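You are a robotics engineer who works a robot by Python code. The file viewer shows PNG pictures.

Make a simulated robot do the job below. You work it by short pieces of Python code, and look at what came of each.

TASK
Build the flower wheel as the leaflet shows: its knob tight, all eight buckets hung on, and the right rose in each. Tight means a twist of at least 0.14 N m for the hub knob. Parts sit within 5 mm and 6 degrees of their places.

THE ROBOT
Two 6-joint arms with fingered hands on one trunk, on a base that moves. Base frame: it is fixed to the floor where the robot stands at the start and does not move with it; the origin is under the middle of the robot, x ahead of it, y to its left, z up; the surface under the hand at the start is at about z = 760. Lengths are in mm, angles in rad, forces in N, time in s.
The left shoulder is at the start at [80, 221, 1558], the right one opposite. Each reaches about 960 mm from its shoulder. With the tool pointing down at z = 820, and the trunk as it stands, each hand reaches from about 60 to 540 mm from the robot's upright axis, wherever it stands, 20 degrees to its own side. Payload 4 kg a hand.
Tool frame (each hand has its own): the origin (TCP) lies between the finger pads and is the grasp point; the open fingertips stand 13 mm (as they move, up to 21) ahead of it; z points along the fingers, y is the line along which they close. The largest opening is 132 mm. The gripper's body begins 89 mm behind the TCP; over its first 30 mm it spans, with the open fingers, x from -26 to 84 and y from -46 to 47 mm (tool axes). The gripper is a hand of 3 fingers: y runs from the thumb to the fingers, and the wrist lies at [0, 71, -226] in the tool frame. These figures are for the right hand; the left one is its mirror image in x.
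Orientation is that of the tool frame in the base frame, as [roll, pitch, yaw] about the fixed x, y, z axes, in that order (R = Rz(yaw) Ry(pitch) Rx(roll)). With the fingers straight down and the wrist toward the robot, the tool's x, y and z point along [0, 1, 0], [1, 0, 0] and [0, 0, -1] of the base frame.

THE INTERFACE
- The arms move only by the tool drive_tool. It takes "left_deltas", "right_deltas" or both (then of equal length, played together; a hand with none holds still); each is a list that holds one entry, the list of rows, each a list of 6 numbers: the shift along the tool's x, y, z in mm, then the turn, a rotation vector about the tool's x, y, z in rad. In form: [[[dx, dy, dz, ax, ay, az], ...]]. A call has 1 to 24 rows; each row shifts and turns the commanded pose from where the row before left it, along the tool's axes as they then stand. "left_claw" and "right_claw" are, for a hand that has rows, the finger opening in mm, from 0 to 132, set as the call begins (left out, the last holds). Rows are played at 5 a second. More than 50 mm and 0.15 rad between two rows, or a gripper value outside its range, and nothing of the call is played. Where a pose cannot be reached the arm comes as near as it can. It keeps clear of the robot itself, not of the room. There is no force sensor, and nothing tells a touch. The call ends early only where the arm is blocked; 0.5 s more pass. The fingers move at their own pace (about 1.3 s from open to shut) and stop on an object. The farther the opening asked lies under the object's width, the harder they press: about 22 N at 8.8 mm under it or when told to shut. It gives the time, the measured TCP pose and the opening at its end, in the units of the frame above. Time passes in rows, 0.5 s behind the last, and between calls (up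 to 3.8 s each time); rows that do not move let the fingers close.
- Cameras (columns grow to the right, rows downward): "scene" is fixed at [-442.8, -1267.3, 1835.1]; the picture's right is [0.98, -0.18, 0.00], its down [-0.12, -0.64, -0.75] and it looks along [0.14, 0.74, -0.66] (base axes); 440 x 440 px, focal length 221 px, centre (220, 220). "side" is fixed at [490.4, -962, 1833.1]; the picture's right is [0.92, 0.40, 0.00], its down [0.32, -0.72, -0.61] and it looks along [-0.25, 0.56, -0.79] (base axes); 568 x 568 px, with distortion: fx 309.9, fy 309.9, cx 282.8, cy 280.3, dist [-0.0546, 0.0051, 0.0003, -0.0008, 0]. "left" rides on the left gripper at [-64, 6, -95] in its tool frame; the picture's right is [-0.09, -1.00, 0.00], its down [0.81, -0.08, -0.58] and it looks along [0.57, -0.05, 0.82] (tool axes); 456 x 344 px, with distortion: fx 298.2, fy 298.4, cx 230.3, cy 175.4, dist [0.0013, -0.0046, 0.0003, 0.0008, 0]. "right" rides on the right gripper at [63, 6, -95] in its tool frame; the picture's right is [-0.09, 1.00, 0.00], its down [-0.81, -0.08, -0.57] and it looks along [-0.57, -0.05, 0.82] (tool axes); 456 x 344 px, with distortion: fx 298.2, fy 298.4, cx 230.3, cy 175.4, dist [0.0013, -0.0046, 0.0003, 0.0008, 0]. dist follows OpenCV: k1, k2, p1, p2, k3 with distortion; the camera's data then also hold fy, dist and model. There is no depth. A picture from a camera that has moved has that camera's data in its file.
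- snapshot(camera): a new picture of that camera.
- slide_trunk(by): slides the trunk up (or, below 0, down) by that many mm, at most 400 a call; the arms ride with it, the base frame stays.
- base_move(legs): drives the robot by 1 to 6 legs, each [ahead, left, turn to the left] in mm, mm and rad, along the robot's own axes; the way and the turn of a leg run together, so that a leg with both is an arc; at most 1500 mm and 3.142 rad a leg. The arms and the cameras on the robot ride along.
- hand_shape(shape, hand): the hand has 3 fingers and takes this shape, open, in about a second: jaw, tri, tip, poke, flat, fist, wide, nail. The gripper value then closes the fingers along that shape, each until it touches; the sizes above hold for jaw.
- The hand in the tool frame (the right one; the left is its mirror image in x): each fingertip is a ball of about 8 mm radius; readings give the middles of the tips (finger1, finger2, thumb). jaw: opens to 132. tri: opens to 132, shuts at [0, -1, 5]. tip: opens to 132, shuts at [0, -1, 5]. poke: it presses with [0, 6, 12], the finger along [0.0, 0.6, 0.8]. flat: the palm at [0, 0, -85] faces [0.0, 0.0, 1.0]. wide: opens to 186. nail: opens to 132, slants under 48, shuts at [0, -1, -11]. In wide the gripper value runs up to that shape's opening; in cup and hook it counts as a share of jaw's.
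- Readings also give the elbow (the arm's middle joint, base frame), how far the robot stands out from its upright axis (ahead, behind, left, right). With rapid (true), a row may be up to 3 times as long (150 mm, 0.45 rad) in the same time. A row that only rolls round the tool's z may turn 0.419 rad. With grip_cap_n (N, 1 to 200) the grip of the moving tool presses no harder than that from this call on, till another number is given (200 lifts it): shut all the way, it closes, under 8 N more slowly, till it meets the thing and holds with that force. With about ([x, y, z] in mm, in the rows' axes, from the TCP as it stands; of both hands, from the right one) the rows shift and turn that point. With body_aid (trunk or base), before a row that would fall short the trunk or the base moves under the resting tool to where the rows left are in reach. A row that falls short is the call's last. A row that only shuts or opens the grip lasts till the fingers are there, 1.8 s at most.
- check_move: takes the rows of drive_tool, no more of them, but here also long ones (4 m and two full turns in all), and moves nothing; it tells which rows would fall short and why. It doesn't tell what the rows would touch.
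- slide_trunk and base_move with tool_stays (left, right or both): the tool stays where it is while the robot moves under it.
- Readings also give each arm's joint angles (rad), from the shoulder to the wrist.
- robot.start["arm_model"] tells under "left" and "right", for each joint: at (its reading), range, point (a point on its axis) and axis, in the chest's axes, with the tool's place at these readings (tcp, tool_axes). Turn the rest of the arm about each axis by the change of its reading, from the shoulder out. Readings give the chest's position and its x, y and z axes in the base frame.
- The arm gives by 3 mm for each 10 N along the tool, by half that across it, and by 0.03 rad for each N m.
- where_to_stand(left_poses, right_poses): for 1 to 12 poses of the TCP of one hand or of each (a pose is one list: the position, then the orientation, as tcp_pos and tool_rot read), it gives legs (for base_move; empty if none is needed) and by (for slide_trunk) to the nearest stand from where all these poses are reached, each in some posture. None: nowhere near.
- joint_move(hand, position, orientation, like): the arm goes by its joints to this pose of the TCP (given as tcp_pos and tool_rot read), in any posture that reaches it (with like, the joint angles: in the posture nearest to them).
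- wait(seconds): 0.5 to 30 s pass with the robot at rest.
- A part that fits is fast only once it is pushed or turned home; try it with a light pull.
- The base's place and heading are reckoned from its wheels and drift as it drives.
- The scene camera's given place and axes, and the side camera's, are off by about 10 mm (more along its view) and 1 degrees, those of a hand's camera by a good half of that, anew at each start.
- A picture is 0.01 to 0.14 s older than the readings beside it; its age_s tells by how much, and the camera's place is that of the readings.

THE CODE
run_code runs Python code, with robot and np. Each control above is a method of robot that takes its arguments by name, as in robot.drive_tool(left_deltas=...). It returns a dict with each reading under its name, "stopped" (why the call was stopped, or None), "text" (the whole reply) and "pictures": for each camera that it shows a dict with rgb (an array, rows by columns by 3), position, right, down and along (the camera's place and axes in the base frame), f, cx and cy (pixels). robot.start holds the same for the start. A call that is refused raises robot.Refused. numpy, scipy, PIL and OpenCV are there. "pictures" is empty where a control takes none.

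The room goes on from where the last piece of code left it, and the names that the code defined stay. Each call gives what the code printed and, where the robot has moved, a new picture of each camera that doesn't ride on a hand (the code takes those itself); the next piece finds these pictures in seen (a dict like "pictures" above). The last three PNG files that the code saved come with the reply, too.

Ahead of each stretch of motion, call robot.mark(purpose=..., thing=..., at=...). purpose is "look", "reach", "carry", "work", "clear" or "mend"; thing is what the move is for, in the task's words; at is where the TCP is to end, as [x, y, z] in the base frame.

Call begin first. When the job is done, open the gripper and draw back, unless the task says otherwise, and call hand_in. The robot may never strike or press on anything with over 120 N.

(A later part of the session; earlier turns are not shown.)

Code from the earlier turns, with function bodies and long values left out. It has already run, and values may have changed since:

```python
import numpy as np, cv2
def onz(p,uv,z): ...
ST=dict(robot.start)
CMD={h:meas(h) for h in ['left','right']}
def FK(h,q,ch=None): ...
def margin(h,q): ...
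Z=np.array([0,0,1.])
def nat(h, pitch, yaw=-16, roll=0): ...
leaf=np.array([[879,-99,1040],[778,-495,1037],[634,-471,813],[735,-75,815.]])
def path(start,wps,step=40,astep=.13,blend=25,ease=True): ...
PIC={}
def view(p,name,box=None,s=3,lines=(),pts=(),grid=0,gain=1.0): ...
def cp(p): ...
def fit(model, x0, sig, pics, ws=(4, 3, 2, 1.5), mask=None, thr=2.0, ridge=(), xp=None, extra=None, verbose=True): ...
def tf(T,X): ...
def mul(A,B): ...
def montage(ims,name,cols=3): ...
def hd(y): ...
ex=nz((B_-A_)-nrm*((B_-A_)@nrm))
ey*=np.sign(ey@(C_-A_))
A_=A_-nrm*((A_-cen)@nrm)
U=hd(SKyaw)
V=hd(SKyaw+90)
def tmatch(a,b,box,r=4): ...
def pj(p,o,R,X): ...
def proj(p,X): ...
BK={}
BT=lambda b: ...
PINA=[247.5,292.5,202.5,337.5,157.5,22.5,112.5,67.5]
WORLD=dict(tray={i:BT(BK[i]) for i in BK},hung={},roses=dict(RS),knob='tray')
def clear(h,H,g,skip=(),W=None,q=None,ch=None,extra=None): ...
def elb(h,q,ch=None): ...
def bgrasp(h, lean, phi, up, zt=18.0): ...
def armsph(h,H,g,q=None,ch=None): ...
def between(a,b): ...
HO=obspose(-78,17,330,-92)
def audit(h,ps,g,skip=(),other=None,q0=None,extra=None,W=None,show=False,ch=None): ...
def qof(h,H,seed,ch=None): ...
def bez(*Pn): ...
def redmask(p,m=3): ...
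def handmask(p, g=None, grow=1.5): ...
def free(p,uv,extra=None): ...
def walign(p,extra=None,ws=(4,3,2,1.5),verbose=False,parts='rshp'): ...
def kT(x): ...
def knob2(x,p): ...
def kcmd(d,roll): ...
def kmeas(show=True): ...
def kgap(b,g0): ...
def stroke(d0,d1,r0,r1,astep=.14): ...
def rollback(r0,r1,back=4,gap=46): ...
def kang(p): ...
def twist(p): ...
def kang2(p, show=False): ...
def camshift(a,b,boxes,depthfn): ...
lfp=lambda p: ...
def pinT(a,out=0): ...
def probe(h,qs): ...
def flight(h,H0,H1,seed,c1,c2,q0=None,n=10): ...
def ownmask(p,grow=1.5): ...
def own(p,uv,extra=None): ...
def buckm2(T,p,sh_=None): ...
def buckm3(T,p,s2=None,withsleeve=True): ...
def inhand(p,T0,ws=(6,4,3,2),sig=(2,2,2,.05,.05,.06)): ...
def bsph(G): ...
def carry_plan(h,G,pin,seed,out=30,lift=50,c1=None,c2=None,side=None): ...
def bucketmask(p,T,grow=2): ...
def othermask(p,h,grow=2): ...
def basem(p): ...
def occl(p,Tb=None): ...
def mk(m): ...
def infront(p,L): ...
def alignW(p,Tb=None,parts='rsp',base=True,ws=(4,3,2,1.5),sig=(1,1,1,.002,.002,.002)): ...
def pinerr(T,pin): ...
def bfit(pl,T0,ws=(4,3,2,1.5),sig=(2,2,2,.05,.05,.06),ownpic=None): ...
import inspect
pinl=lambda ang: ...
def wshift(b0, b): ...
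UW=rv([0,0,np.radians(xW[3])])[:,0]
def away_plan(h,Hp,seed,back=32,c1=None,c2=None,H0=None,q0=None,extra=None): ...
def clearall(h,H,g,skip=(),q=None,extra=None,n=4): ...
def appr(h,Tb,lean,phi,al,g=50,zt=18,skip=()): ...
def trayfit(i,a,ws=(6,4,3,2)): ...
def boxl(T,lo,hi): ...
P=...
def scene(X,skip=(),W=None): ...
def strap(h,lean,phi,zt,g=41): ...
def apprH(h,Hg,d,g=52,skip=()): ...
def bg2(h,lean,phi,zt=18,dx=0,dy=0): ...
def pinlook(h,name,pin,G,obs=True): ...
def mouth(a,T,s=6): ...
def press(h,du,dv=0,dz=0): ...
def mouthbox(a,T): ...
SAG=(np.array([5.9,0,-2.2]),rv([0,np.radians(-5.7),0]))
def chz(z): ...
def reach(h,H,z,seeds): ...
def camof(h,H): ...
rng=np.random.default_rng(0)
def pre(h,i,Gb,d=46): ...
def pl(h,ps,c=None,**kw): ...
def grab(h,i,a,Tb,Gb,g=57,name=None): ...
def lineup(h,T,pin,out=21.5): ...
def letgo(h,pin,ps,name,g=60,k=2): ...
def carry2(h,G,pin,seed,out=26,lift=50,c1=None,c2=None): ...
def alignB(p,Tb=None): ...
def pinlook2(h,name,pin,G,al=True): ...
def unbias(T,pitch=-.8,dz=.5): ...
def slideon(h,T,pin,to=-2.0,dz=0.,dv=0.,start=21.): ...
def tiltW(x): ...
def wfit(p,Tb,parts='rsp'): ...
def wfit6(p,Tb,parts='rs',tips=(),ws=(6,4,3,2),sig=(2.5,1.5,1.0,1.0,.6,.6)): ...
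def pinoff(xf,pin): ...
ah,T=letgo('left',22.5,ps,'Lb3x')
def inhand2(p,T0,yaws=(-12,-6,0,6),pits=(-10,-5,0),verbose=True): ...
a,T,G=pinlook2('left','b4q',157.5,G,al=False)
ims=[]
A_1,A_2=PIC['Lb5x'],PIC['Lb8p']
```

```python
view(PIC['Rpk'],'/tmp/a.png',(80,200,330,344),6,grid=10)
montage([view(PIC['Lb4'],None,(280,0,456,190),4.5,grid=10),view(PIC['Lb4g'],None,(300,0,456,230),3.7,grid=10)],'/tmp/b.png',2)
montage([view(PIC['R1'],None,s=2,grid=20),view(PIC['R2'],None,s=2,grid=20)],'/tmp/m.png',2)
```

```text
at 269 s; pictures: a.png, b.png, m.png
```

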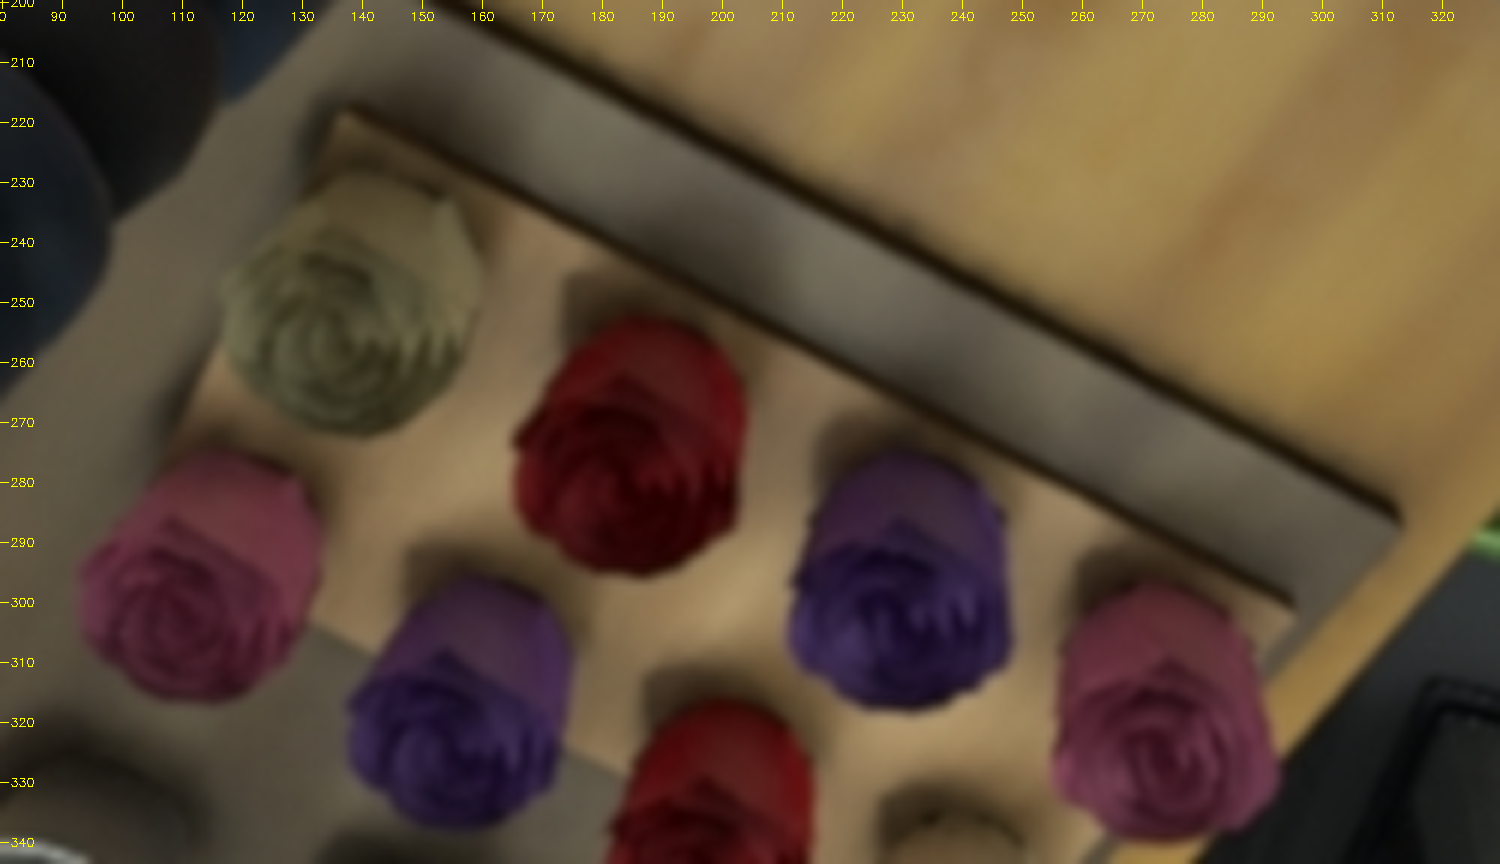

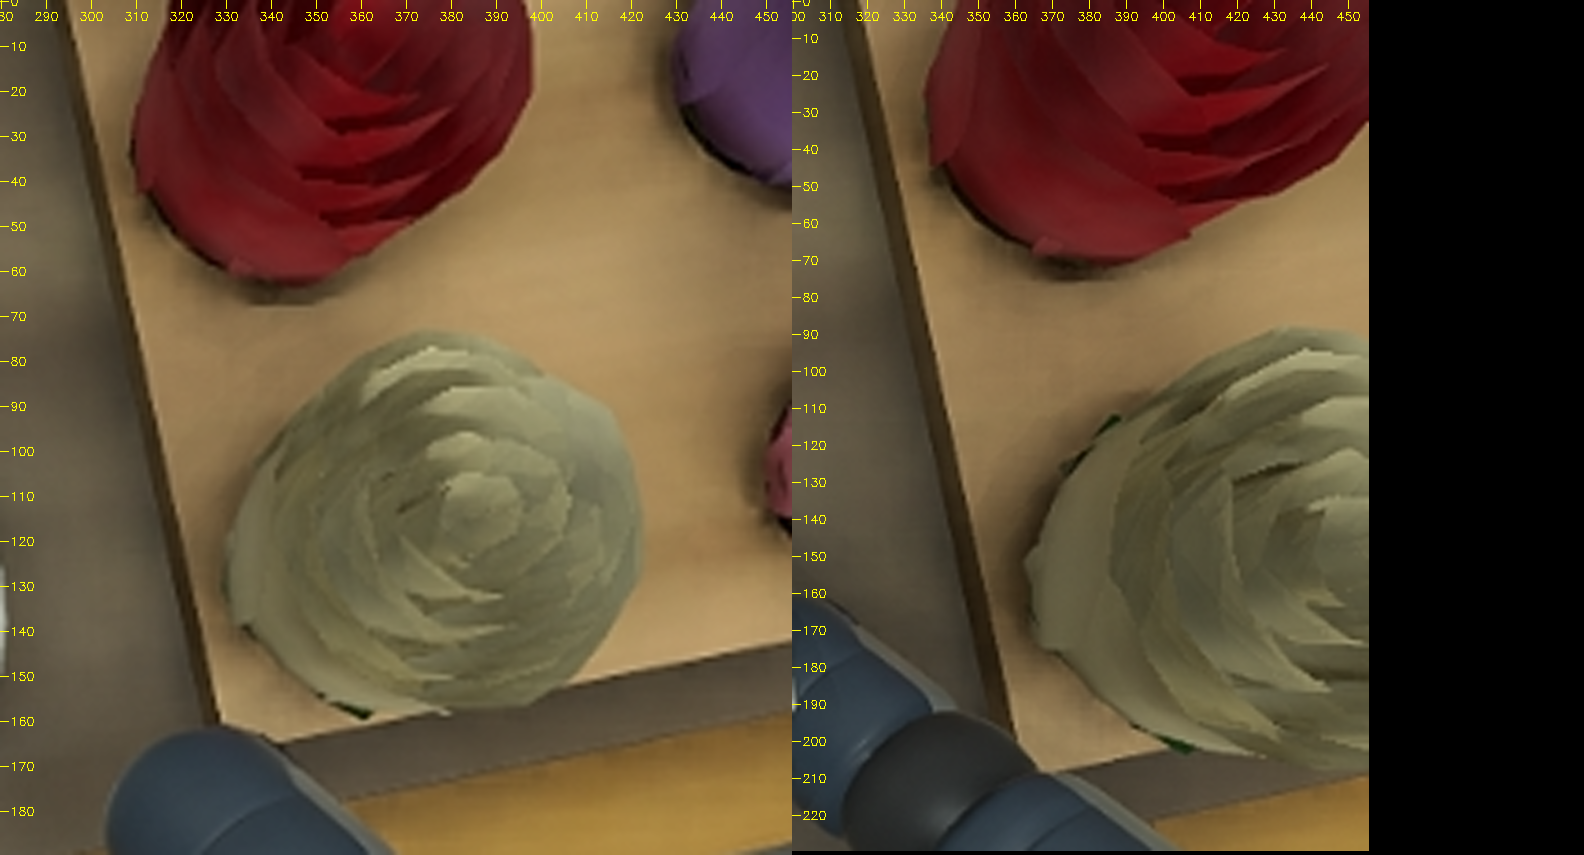

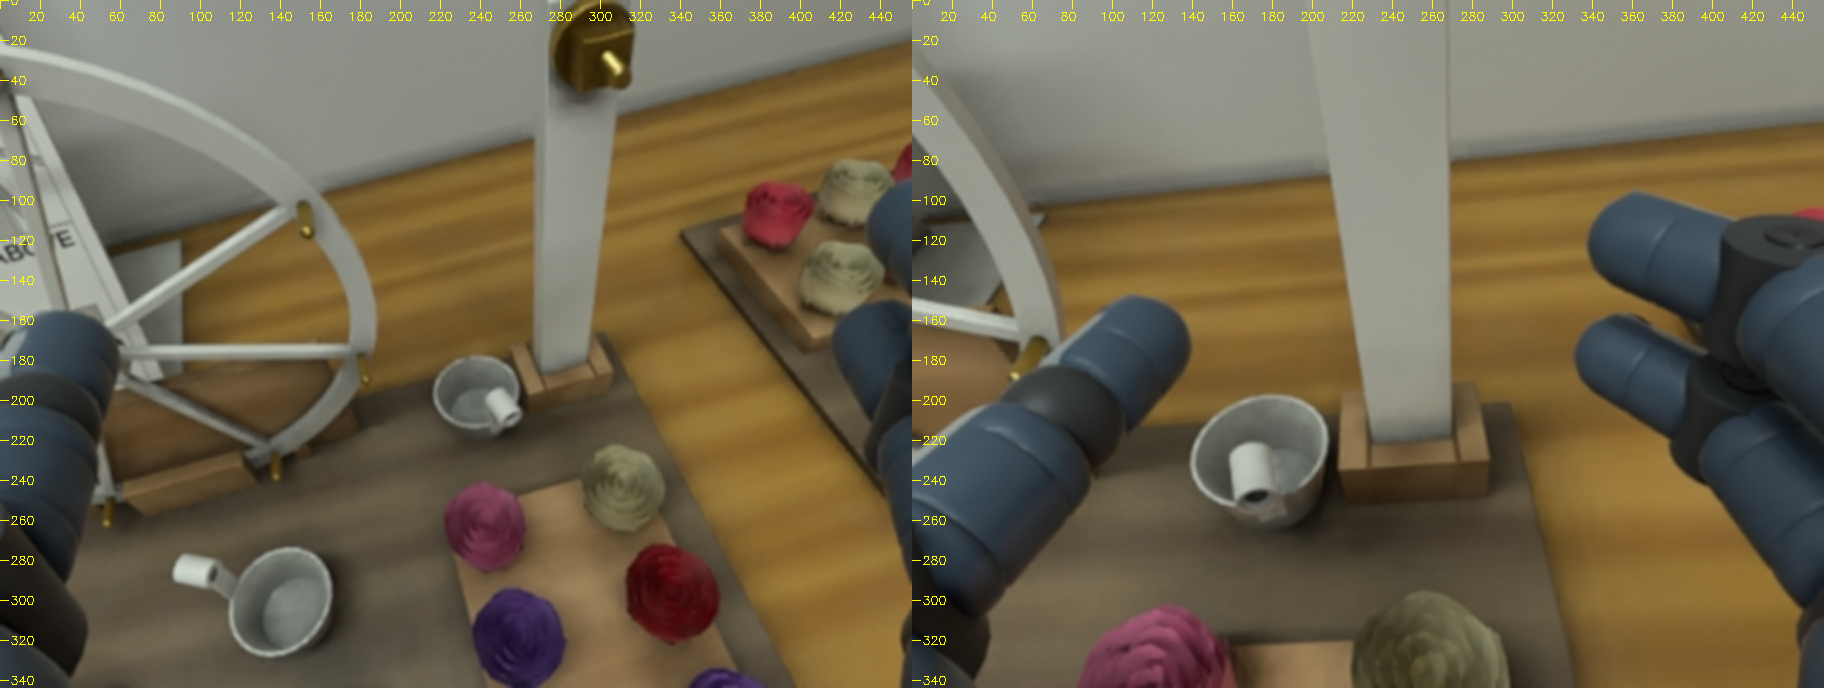

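```python
pL=PIC['Lb8x']; mL=ownmask(pL)
from scipy.ndimage import distance_transform_edt as edt
free=edt(np.pad(~mL,1))[1:-1,1:-1]
PTS=np.array([tf(pinT(pin),c) for pin in PINA for c in ((0,0,0),(0,0,45),(33,0,56))])
def cover(H):
    o,R=camof('left',H); c=(PTS-o)@R; uv=c[:,:2]/c[:,2:]*298+[230,175]; i=np.round(uv).astype(int); ok=(i[:,0]>=0)&(i[:,0]<456)&(i[:,1]>=0)&(i[:,1]<344)
    f=np.where(ok,free[np.clip(i[:,1],0,343),np.clip(i[:,0],0,455)],-20)-298*18/c[:,2]; return f.min(),(f>0).sum(),c[:,2].min()
print(cover(HO))
Hr=[(tf(pinT(pin),(0,0,z)),nat('right',25,-16+y)) for pin in (157.5,202.5,112.5) for z in (25,60) for y in (0,15)]
RA=[armsph('right',H,60) for H in Hr]; RA=(np.vstack([x[0] for x in RA]),np.concatenate([x[1] for x in RA]))
print('HO',between(armsph('left',HO,132),RA))
qL=np.array(ST['left_joint angles']); out=[]
for _ in range(5000):
    q=np.array([rng.uniform(.3,1.1),rng.uniform(-.2,.7),0,rng.uniform(1.0,2.0),rng.uniform(.9,2.4),rng.uniform(-1.85,-.9),rng.uniform(.6,2.2)])
    H=FK('left',q)[:2]; cv=cover(H)
    if cv[1]>=22:
        bt=between(armsph('left',H,132,q),RA); out.append((np.abs(q-qL).sum(),cv,bt,q,H[0]))
for r in sorted([r for r in out if r[2]>55],key=lambda r:-r[1][1]+r[1][2]/60+r[0]*.5)[:12]: print(round(r[0],2),np.round(r[1]),round(r[2]),r[3].round(2),r[4].round())
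```

```text
(np.float64(-0.6338965790360138), np.int64(23), np.float64(245.1967524281406))
HO 42.77905186990812
1.94 [  -1.   23. -331.] 130 [ 0.31 -0.08  0.    1.21  1.13 -1.79  0.8 ] [369. 127. 694.]
1.87 [   0.   24. -268.] 209 [ 0.69 -0.15  0.    1.21  0.96 -1.83  1.38] [262. 207. 670.]
2.56 [   0.   24. -268.] 220 [ 0.94  0.27  0.    1.67  0.98 -0.99  0.64] [ 557.  717. 1089.]
2.96 [   0.   24. -264.] 249 [ 0.99  0.66  0.    1.47  1.09 -0.98  0.72] [ 593.  822. 1267.]
2.15 [   4.   24. -223.] 164 [ 0.42 -0.03  0.    1.08  0.97 -1.84  1.91] [251. 165. 702.]
2.0 [-210.   22. -282.] 112 [ 0.49  0.07  0.    1.16  0.94 -1.76  0.65] [453. 247. 699.]
2.36 [  -1.   22. -279.] 207 [ 0.85  0.49  0.    1.73  0.93 -0.91  0.78] [ 613.  727. 1270.]
2.29 [-251.   22. -258.] 180 [ 0.57 -0.12  0.    1.17  1.15 -1.69  0.88] [362. 191. 670.]
2.02 [-1180.    22.  -244.] 174 [ 0.55 -0.13  0.    1.26  1.03 -1.76  1.59] [287. 187. 688.]
2.81 [-582.   22. -267.] 181 [ 0.67  0.24  0.    1.2   0.97 -0.97  0.62] [625. 546. 820.]
2.41 [-376.   22. -240.] 220 [ 0.94  0.35  0.    1.86  0.92 -1.03  0.81] [ 550.  720. 1212.]
2.32 [-1161.    22.  -233.] 183 [ 0.74  0.57  0.    1.81  0.91 -1.05  0.72] [ 668.  638. 1349.]
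at 269 s; pictures: none, as the robot has not moved
```

```python
o,R=camof('left',HO); HO2=(HO[0]-R[:,2]*25,HO[1]); print(cover(HO2),between(armsph('left',HO2,132),RA),qof('left',HO2,[0.57,0.14,0,1.59,1.98,-1.41,1.41]))
WORLD['hung'][157.5]=mul(pinT(157.5),SAG)
s7=[[0.89,0.21,0,1.28,0.81,-1.89,0.35]]; s6=[[0.41,-0.25,0,1.77,-0.3,-0.67,2.7]]
sRp=[[-.3,.4,0,1.7,.4,-1.5,1.2],[-.3,.4,0,1.7,-.4,-1.5,2.2],[-.3,.4,0,1.7,0,-1.5,1.6]]
for i,sd_,phis in ((7,s7,(-45,-35,-25)),(6,s6,(10,22,35))):
  for lean in (30,35,40):
    for phi in phis:
        Gb=bgrasp('right',lean,phi,1,18.2); H=mul((BT(BK[i])[0]+Z*1.5,BT(BK[i])[1]),Gb); row=[]
        for z in (1400,1440):
            q=reach('right',H,z,sd_); row.append('--' if q is None else '%.2f/%d/%.2f'%(margin('right',q),elb('right',q,chz(z)),q[1]))
        row.append(str([x[:2] for x in clearall('right',H,56,skip=['b%d'%i,'table'],n=1)]))
        for pin in (67.5,112.5):
            row.append('%g:'%pin+','.join('--' if q is None else '%.2f'%margin('right',q) for q in [reach('right',mul(pinT(pin,55),Gb),z,sRp) for z in (1400,1440)]))
        print(i,lean,phi,' | '.join(row))
```

```text
(np.float64(9.300469179748815), np.int64(24), np.float64(270.19675242814066)) 60.82397528389488 [ 0.617  0.168  0.     1.564  1.976 -1.443  1.446]
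7 30 -45 0.20/178/0.15 | 0.29/187/0.17 | [('pink1', 25.5)] | 67.5:0.08,0.02 | 112.5:--,--
7 30 -35 0.09/202/0.21 | 0.19/212/0.24 | [('pink1', 21.1)] | 67.5:0.22,0.18 | 112.5:0.09,0.04
7 30 -25 0.00/227/0.28 | 0.11/239/0.32 | [('pink1', 19.1)] | 67.5:0.37,0.34 | 112.5:0.25,0.22
7 35 -45 0.23/169/0.12 | 0.31/179/0.15 | [('pink1', 25.0)] | 67.5:0.09,0.03 | 112.5:--,--
7 35 -35 0.11/196/0.20 | 0.20/207/0.23 | [('pink1', 19.3)] | 67.5:0.24,0.19 | 112.5:0.10,0.05
7 35 -25 0.01/224/0.27 | 0.12/237/0.31 | [('pink1', 16.3)] | 67.5:0.39,0.35 | 112.5:0.26,0.22
7 40 -45 0.26/161/0.10 | 0.34/172/0.13 | [('b6', 19.1)] | 67.5:0.10,0.04 | 112.5:--,--
7 40 -35 0.13/191/0.18 | 0.22/204/0.22 | [('pink1', 17.8)] | 67.5:0.25,0.19 | 112.5:0.11,0.05
7 40 -25 0.03/222/0.27 | 0.13/237/0.31 | [('pink1', 13.7)] | 67.5:0.40,0.35 | 112.5:0.27,0.22
6 30 10 -- | -- | [('b7', -4.5)] | 67.5:0.41,0.49 | 112.5:0.53,0.63
6 30 22 0.33/41/-0.23 | 0.29/47/-0.22 | [('b7', -2.6)] | 67.5:0.33,0.43 | 112.5:0.46,0.55
6 30 35 0.74/26/-0.27 | 0.84/32/-0.25 | [('b7', 3.6)] | 67.5:0.22,0.30 | 112.5:0.36,0.44
6 35 10 -- | -- | [('b7', -5.0)] | 67.5:0.41,0.46 | 112.5:0.60,0.70
6 35 22 0.22/40/-0.24 | 0.14/46/-0.22 | [('b7', -2.5)] | 67.5:0.41,0.46 | 112.5:0.53,0.63
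6 35 35 0.74/20/-0.30 | 0.75/27/-0.27 | [('b7', 4.2)] | 67.5:0.29,0.38 | 112.5:0.43,0.52
6 40 10 -- | -- | [('b7', -5.4)] | 67.5:0.38,0.44 | 112.5:0.63,0.68
6 40 22 0.09/40/-0.25 | -- | [('b7', -2.3)] | 67.5:0.38,0.44 | 112.5:0.61,0.66
6 40 35 0.64/17/-0.31 | 0.61/25/-0.29 | [('b7', 4.8)] | 67.5:0.37,0.47 | 112.5:0.51,0.60
at 269 s; pictures: none, as the robot has not moved
```

```python
GR={7:bgrasp('right',35,-34,1,17.8),6:bgrasp('right',35,27,1,17.8)}
psL=away_plan('left',HO2,[0.617,0.168,0,1.564,1.976,-1.443,1.446],c1=-U*40+V*50+Z*10,c2=-U*20-V*10)
Hp=pre('right',7,GR[7])
psR=path(CMD['right'],flight('right',CMD['right'],Hp,s7[0],V*80,Z*80-V*30),step=38,astep=.142,blend=0)
Q=audit('left',psL,100,show=False); Q=audit('right',psR,60,other=psL)
print([ (round(c[0]),c[1]) for c in [clear('left',H,132) for H in psL]])
ah,T=letgo('left',157.5,psL,'Lb4x')
view(ah,'/tmp/m.png',s=2,lines=buckm3(T,ah)+[(l,(0,255,0)) for l in infront(ah,basem(ah))])
```

```text
Traceback (most recent call last):
  File "code154", line 5, in <module>
    psR=path(CMD['right'],flight('right',CMD['right'],Hp,s7[0],V*80,Z*80-V*30),step=38,astep=.142,blend=0)
                          ~~~~~~^^^^^^^^^^^^^^^^^^^^^^^^^^^^^^^^^^^^^^^^^^^^^^
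  File "code84", line 7, in flight
    qa=qof(h,H0,ST[h+'_joint angles'] if q0 is None else q0); qb=qof(h,H1,seed)
                                                                 ~~~^^^^^^^^^^^
  File "code57", line 15, in qof
    q,e=IK(h,*H,seed,ch); assert e<2e-3,('ik',e,q); return q
                                 ^^^^^^
AssertionError: ('ik', np.float64(0.03374074194561749), array([ 0.935,  0.164,  0.   ,  1.47 ,  0.835, -2.007,  0.426]))
at 269 s; pictures: none, as the robot has not moved
```

```python
TH=np.linspace(0,2*np.pi,180,endpoint=False); CS=np.c_[np.cos(TH),np.sin(TH)]
def rosepts(T,s):
    # s: bottom r, bulge r, bulge z, top r, top z
    return tf(T,np.vstack([np.c_[CS*r,np.full(len(TH),z)] for r,z in ((s[0],0),(s[1],s[2]),(s[3],s[4]))]))
def hullpts(P,p,n=40):
    o,R=cp(p); uv=pj(p,o,R,P); t=np.linspace(0,2*np.pi,n+1)[:-1]; Dd=np.c_[np.cos(t),np.sin(t)]; sc=uv@Dd.T; w=np.exp((sc-sc.max(0))/.15); w/=w.sum(0); return w.T@P
def rosem(T,p,s): return [hullpts(rosepts(T,s),p)]
RS0=[17,21,28,15,36]
names=list(WORLD['roses']); pics={'red2':['R1','Rpk'],'pink1':['R1','Rpk','Rb8'],'purple1':['R1','Rpk'],'cream1':['Lb4','Lb4g','R1'],'cream2':['R1','Rpk'],'red1':['Lb4','Lb4g','Rpk'],'purple2':['Rpk','R1'],'pink2':['Rpk']}
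I3=np.eye(3)
# the board's top from its corners
bc={'Rpk':[(137.5,219),(295.5,301.5)],'Lb4':[(329,165)],'Lb4g':[(361,209)]}
print([onz(PIC[k],c,z).round(1) for z in (775,779) for k in bc for c in bc[k]])
ims=[]
for k in ('R1','Rpk','Lb4','Rb8'):
    p=PIC[k]; L=[l for nme in names if (WORLD['roses'][nme]-p['position'])@p['along']>30 for l in rosem((np.r_[WORLD['roses'][nme][:2],777],I3),p,RS0)]
    ims.append(view(p,None,s=2,lines=L))
montage(ims,'/tmp/m.png',2)
```

```text
[array([ 439.3, -679.4,  775. ]), array([ 242.4, -619.5,  775. ]), array([ 276.6, -507.9,  775. ]), array([ 275.8, -508.9,  775. ]), array([ 438. , -682.1,  779. ]), array([ 244. , -623.1,  779. ]), array([ 277. , -506.4,  779. ]), array([ 277. , -507.3,  779. ])]
at 269 s; pictures: m.png
```

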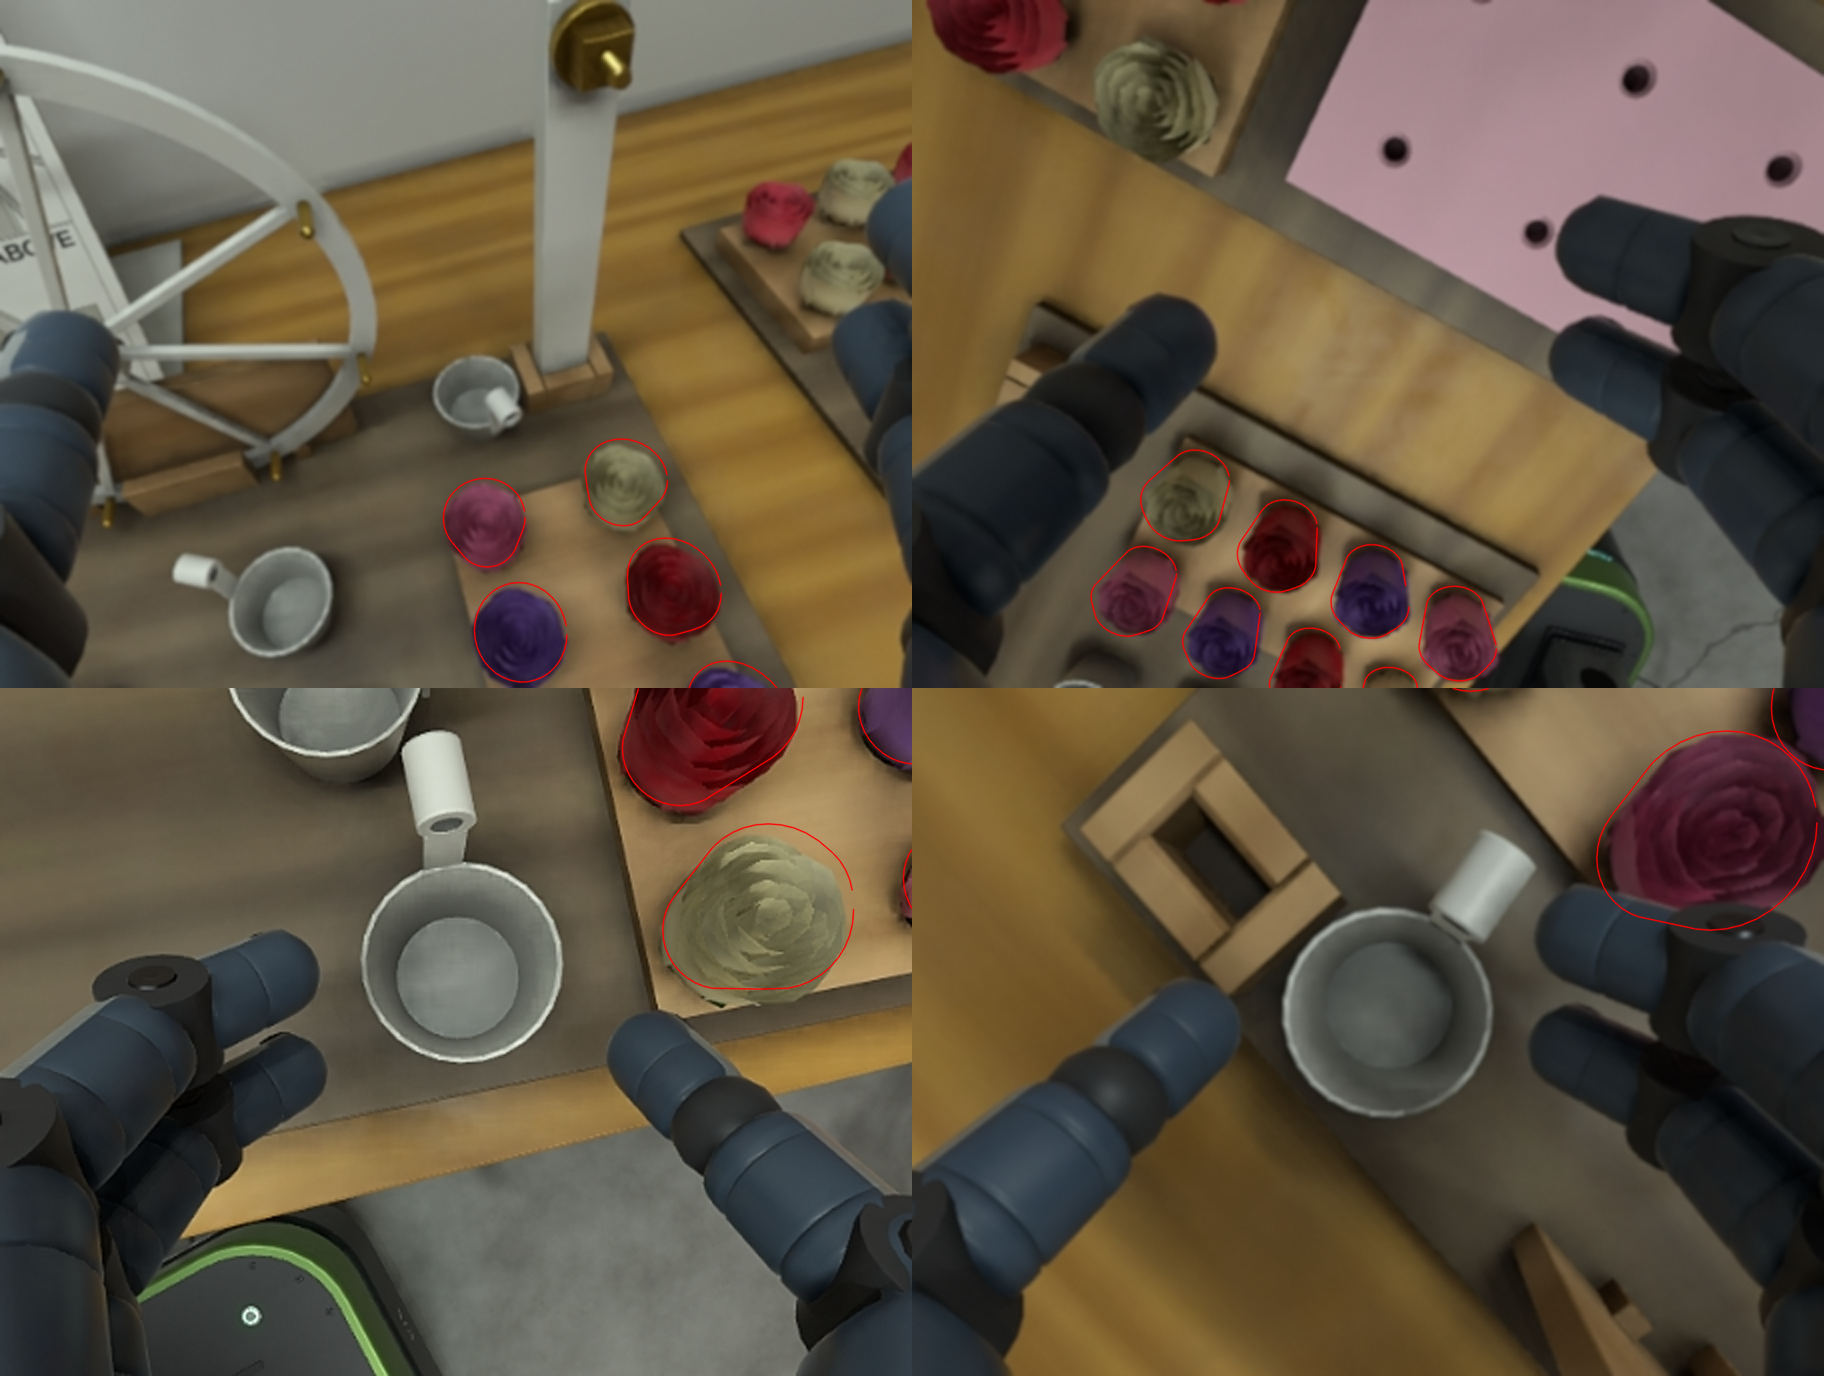

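```python
vis={k:[n for n in names if (WORLD['roses'][n]-PIC[k]['position'])@PIC[k]['along']>30 and (lambda uv:-30<uv[0]<490 and -30<uv[1]<380)(proj(PIC[k],WORLD['roses'][n]))] for k in ('R1','Rpk','Lb4','Lb4g','Rb8','Rb8b')}
print(vis)
def allroses(x,p):
    return [l for n in vis[p['name']] for l in rosem((np.r_[x[2*names.index(n):2*names.index(n)+2],x[16]],I3),p,x[17:22])]
x0=np.r_[np.array([WORLD['roses'][n][:2] for n in names]).ravel(),777,RS0]
xr=fit(allroses,x0,[4]*16+[3,2,2,4,3,4],[PIC[k] for k in vis],ws=(7,5,3,2),mask=own)
ims=[view(PIC[k],None,bx,s=s,lines=allroses(xr,PIC[k])) for k,bx,s in (('R1',(200,200,400,344),4.5),('Rpk',(80,200,330,344),3.6),('Lb4',(280,0,456,170),4),('Rb8',(320,0,456,130),5))]
montage(ims,'/tmp/m.png',2)
P=xr[:16].reshape(8,2); print((P@np.c_[hd(-17.3)[:2],hd(72.7)[:2]]).round(1))
```

```text
{'R1': ['pink1', 'purple1', 'cream2', 'red2', 'purple2'], 'Rpk': ['pink1', 'purple1', 'red1', 'cream1', 'cream2', 'red2', 'purple2', 'pink2'], 'Lb4': ['red1', 'cream1', 'purple2'], 'Lb4g': ['red1', 'cream1'], 'Rb8': ['pink1'], 'Rb8b': ['pink1']}
Traceback (most recent call last):
  File "code156", line 7, in <module>
    xr=fit(allroses,x0,[4]*16+[3,2,2,4,3,4],[PIC[k] for k in vis],ws=(7,5,3,2),mask=own)
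  File "code18", line 30, in fit
    if mask: ok&=mask(p,uv)
                 ~~~~^^^^^^
  File "code85", line 14, in own
    i=np.clip(np.round(uv).astype(int),0,[455,343]); m=ownmask(p)
                                                       ~~~~~~~^^^
  File "code85", line 5, in ownmask
    h=p['cam']; H=toolpose(p); S=handsph(h,p['st'][h+'_finger_gap'])[:27].copy()
                                           ~^^^^^^
KeyError: 'st'
at 269 s; pictures: none, as the robot has not moved
```

```python
own2=lambda p,uv: own(p,uv) if 'st' in p else np.ones(len(uv),bool)
xr=fit(allroses,x0,[4]*16+[3,2,2,4,3,4],[PIC[k] for k in vis],ws=(7,5,3,2),mask=own2)
ims=[view(PIC[k],None,bx,s=s,lines=allroses(xr,PIC[k])) for k,bx,s in (('R1',(200,200,400,344),4.5),('Rpk',(80,200,330,344),3.6),('Lb4',(280,0,456,170),4),('Rb8',(320,0,456,130),5))]
montage(ims,'/tmp/m.png',2)
P=xr[:16].reshape(8,2); print((P@np.c_[hd(-17.3)[:2],hd(72.7)[:2]]).round(1))
```

```text
fit [ 449.632 -583.155  396.383 -566.998  342.486 -551.032  289.145 -534.401  427.616 -654.977  374.35  -638.45   320.644 -621.521  265.53  -604.256
  778.719   17.25    20.913   24.415   15.907   29.939] 
 sd [0.106 0.131 0.143 0.159 0.116 0.136 0.095 0.136 0.165 0.189 0.133 0.158 0.166 0.177 0.219 0.31  0.277 0.144 0.065 0.34  1.4   1.321] [('R1', 161, 0.42), ('Rpk', 268, 0.46), ('Lb4', 66, 0.48), ('Lb4g', 37, 1.14), ('Rb8', 16, 0.62), ('Rb8b', 8, 0.76)]
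[[ 602.7 -423.1]
 [ 547.1 -423.5]
 [ 490.9 -424.3]
 [ 435.  -424.2]
 [ 603.  -498.2]
 [ 547.3 -498.2]
 [ 491.  -498.1]
 [ 433.2 -498. ]]
at 269 s; pictures: m.png
```

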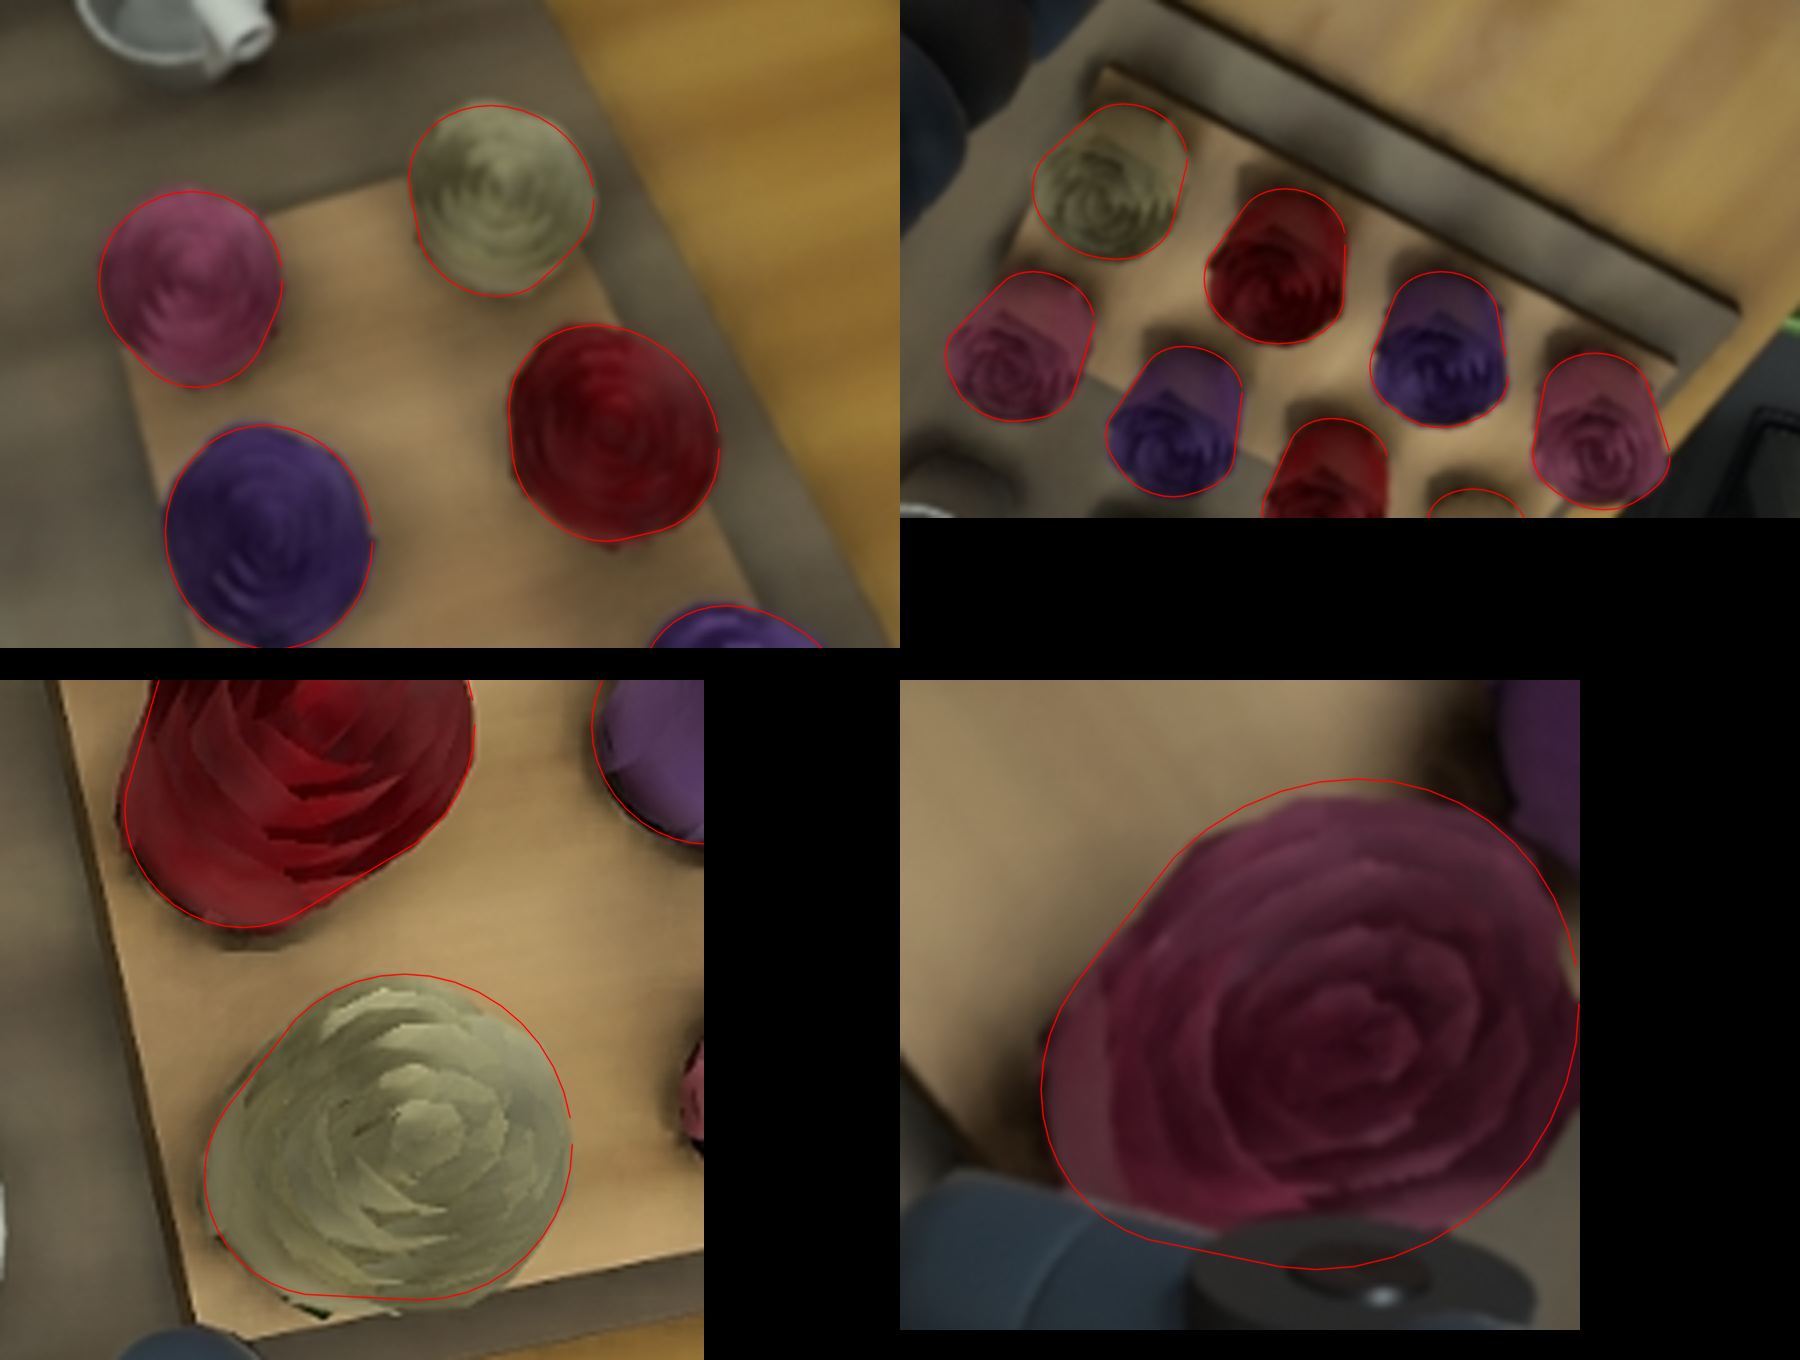

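```python
for i,n in enumerate(names): WORLD['roses'][n]=np.r_[xr[2*i:2*i+2],799.]
RXY={n:xr[2*i:2*i+2].copy() for i,n in enumerate(names)}; RSH=xr[17:22].copy(); RZ=xr[16]
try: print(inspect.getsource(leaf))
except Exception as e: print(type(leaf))
for k,p in PIC.items():
    if p['cam'] in ('right','left'):
        c=A_+ex*300+ey*200; uv=proj(p,c); d=c-p['position']
        if 0<uv[0]<456 and 0<uv[1]<344 and d@p['along']>0 and np.linalg.norm(d)<520: print(k,uv.round(),round(np.linalg.norm(d)))
montage([view(PIC[k],None,s=2) for k in ('L1','L2','L3','L4')],'/tmp/m.png',2)
```

```text
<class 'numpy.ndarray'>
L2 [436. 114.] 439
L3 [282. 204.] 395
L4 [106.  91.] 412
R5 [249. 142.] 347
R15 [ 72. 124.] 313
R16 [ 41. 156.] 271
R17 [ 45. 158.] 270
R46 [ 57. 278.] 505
at 269 s; pictures: m.png
```

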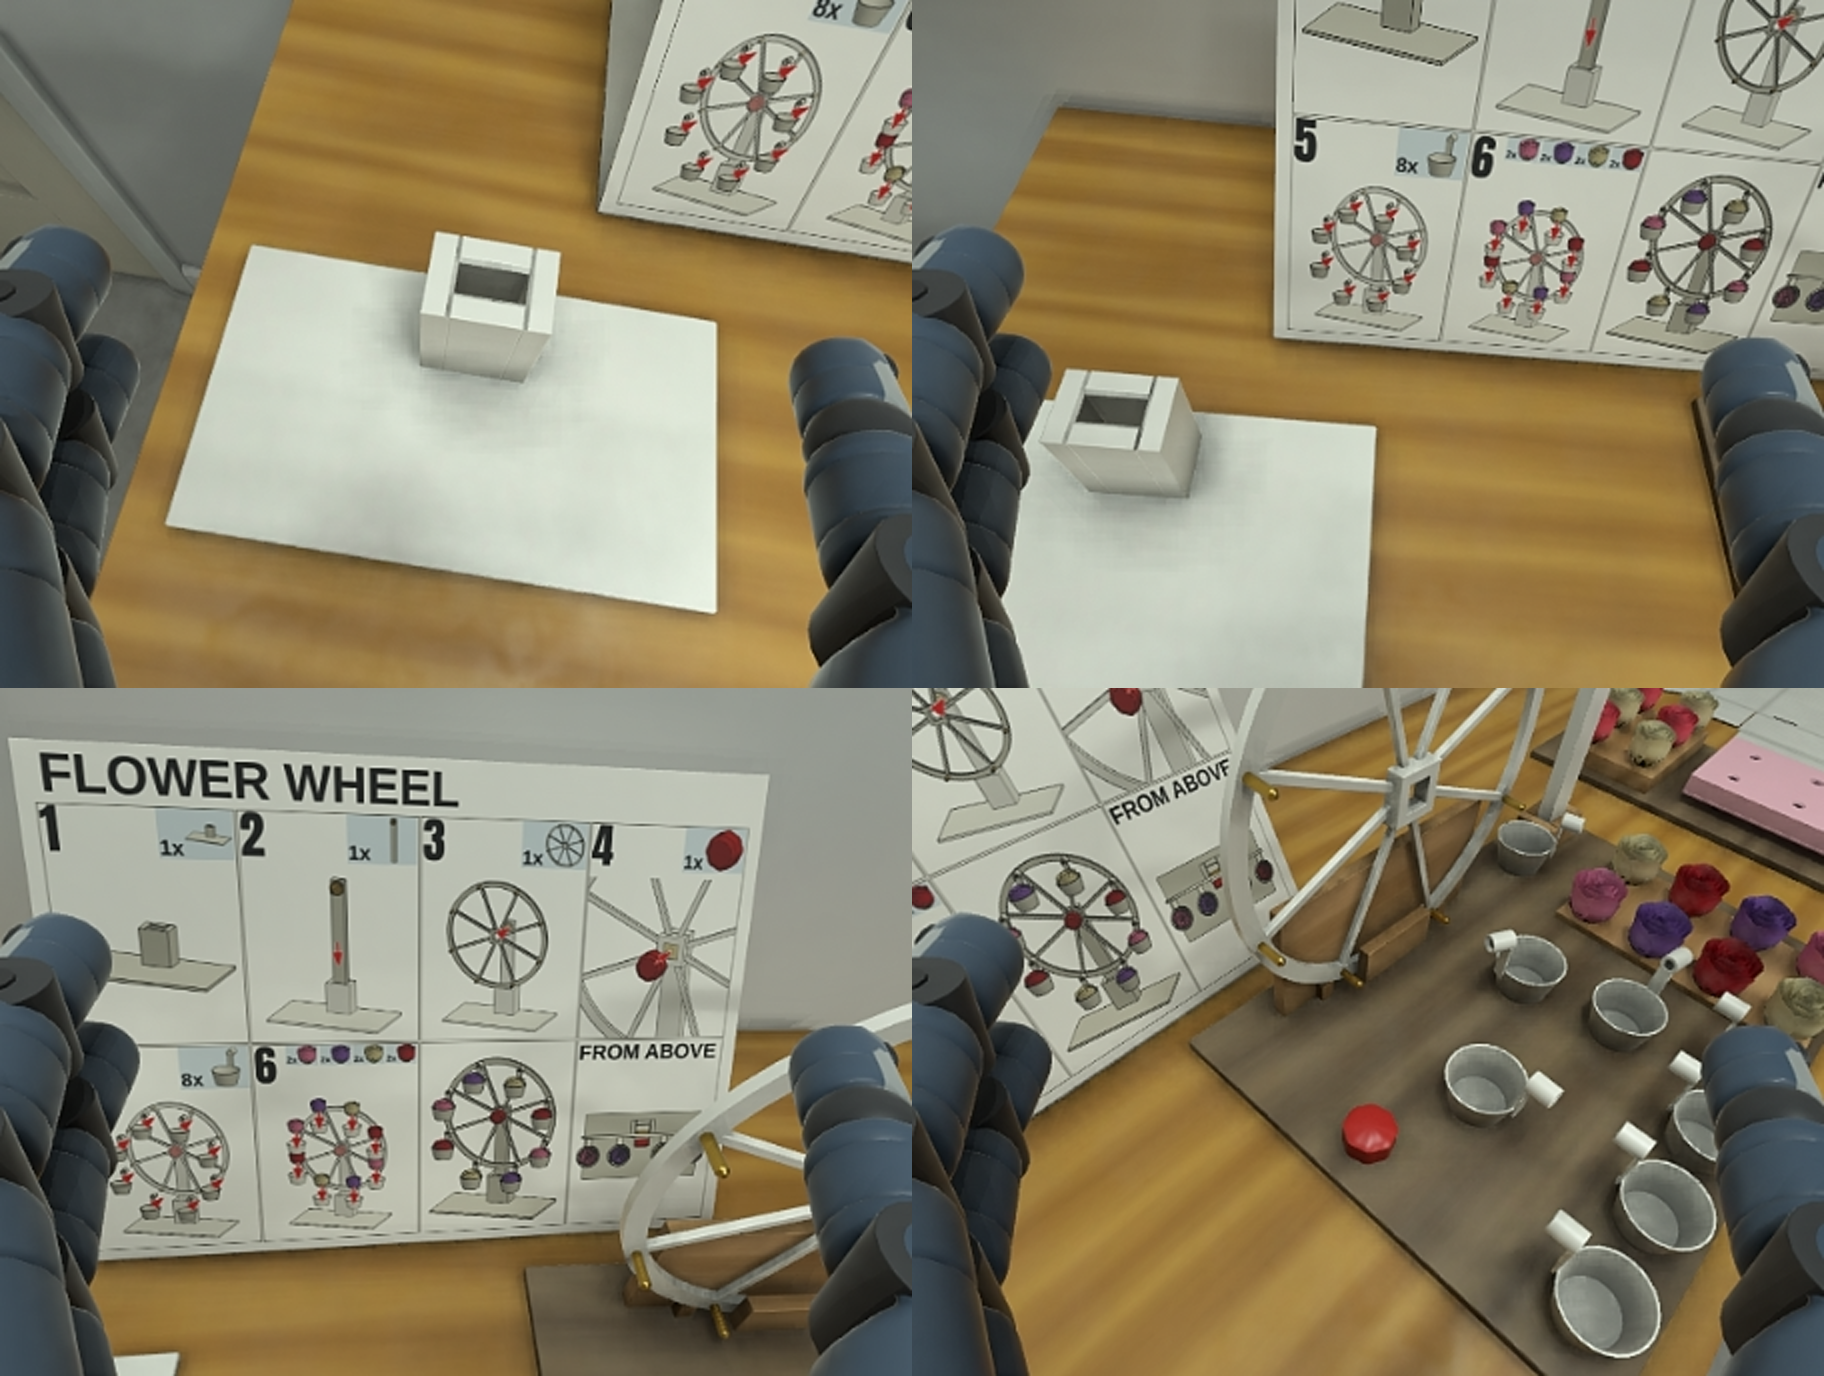

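```python
p=PIC['L4']
L=[l for n in names for l in rosem((np.r_[RXY[n],RZ],I3),p,RSH)]
montage([view(p,None,(315,55,456,185),6),view(p,None,(315,55,456,185),6,lines=L)],'/tmp/a.png',2)
montage([view(PIC['L2'],None,(280,62,456,180),6),view(p,None,(30,70,135,190),6)],'/tmp/b.png',2)
view(PIC['R5'],'/tmp/m.png',s=2.5)
```

```text
at 269 s; pictures: a.png, m.png
```

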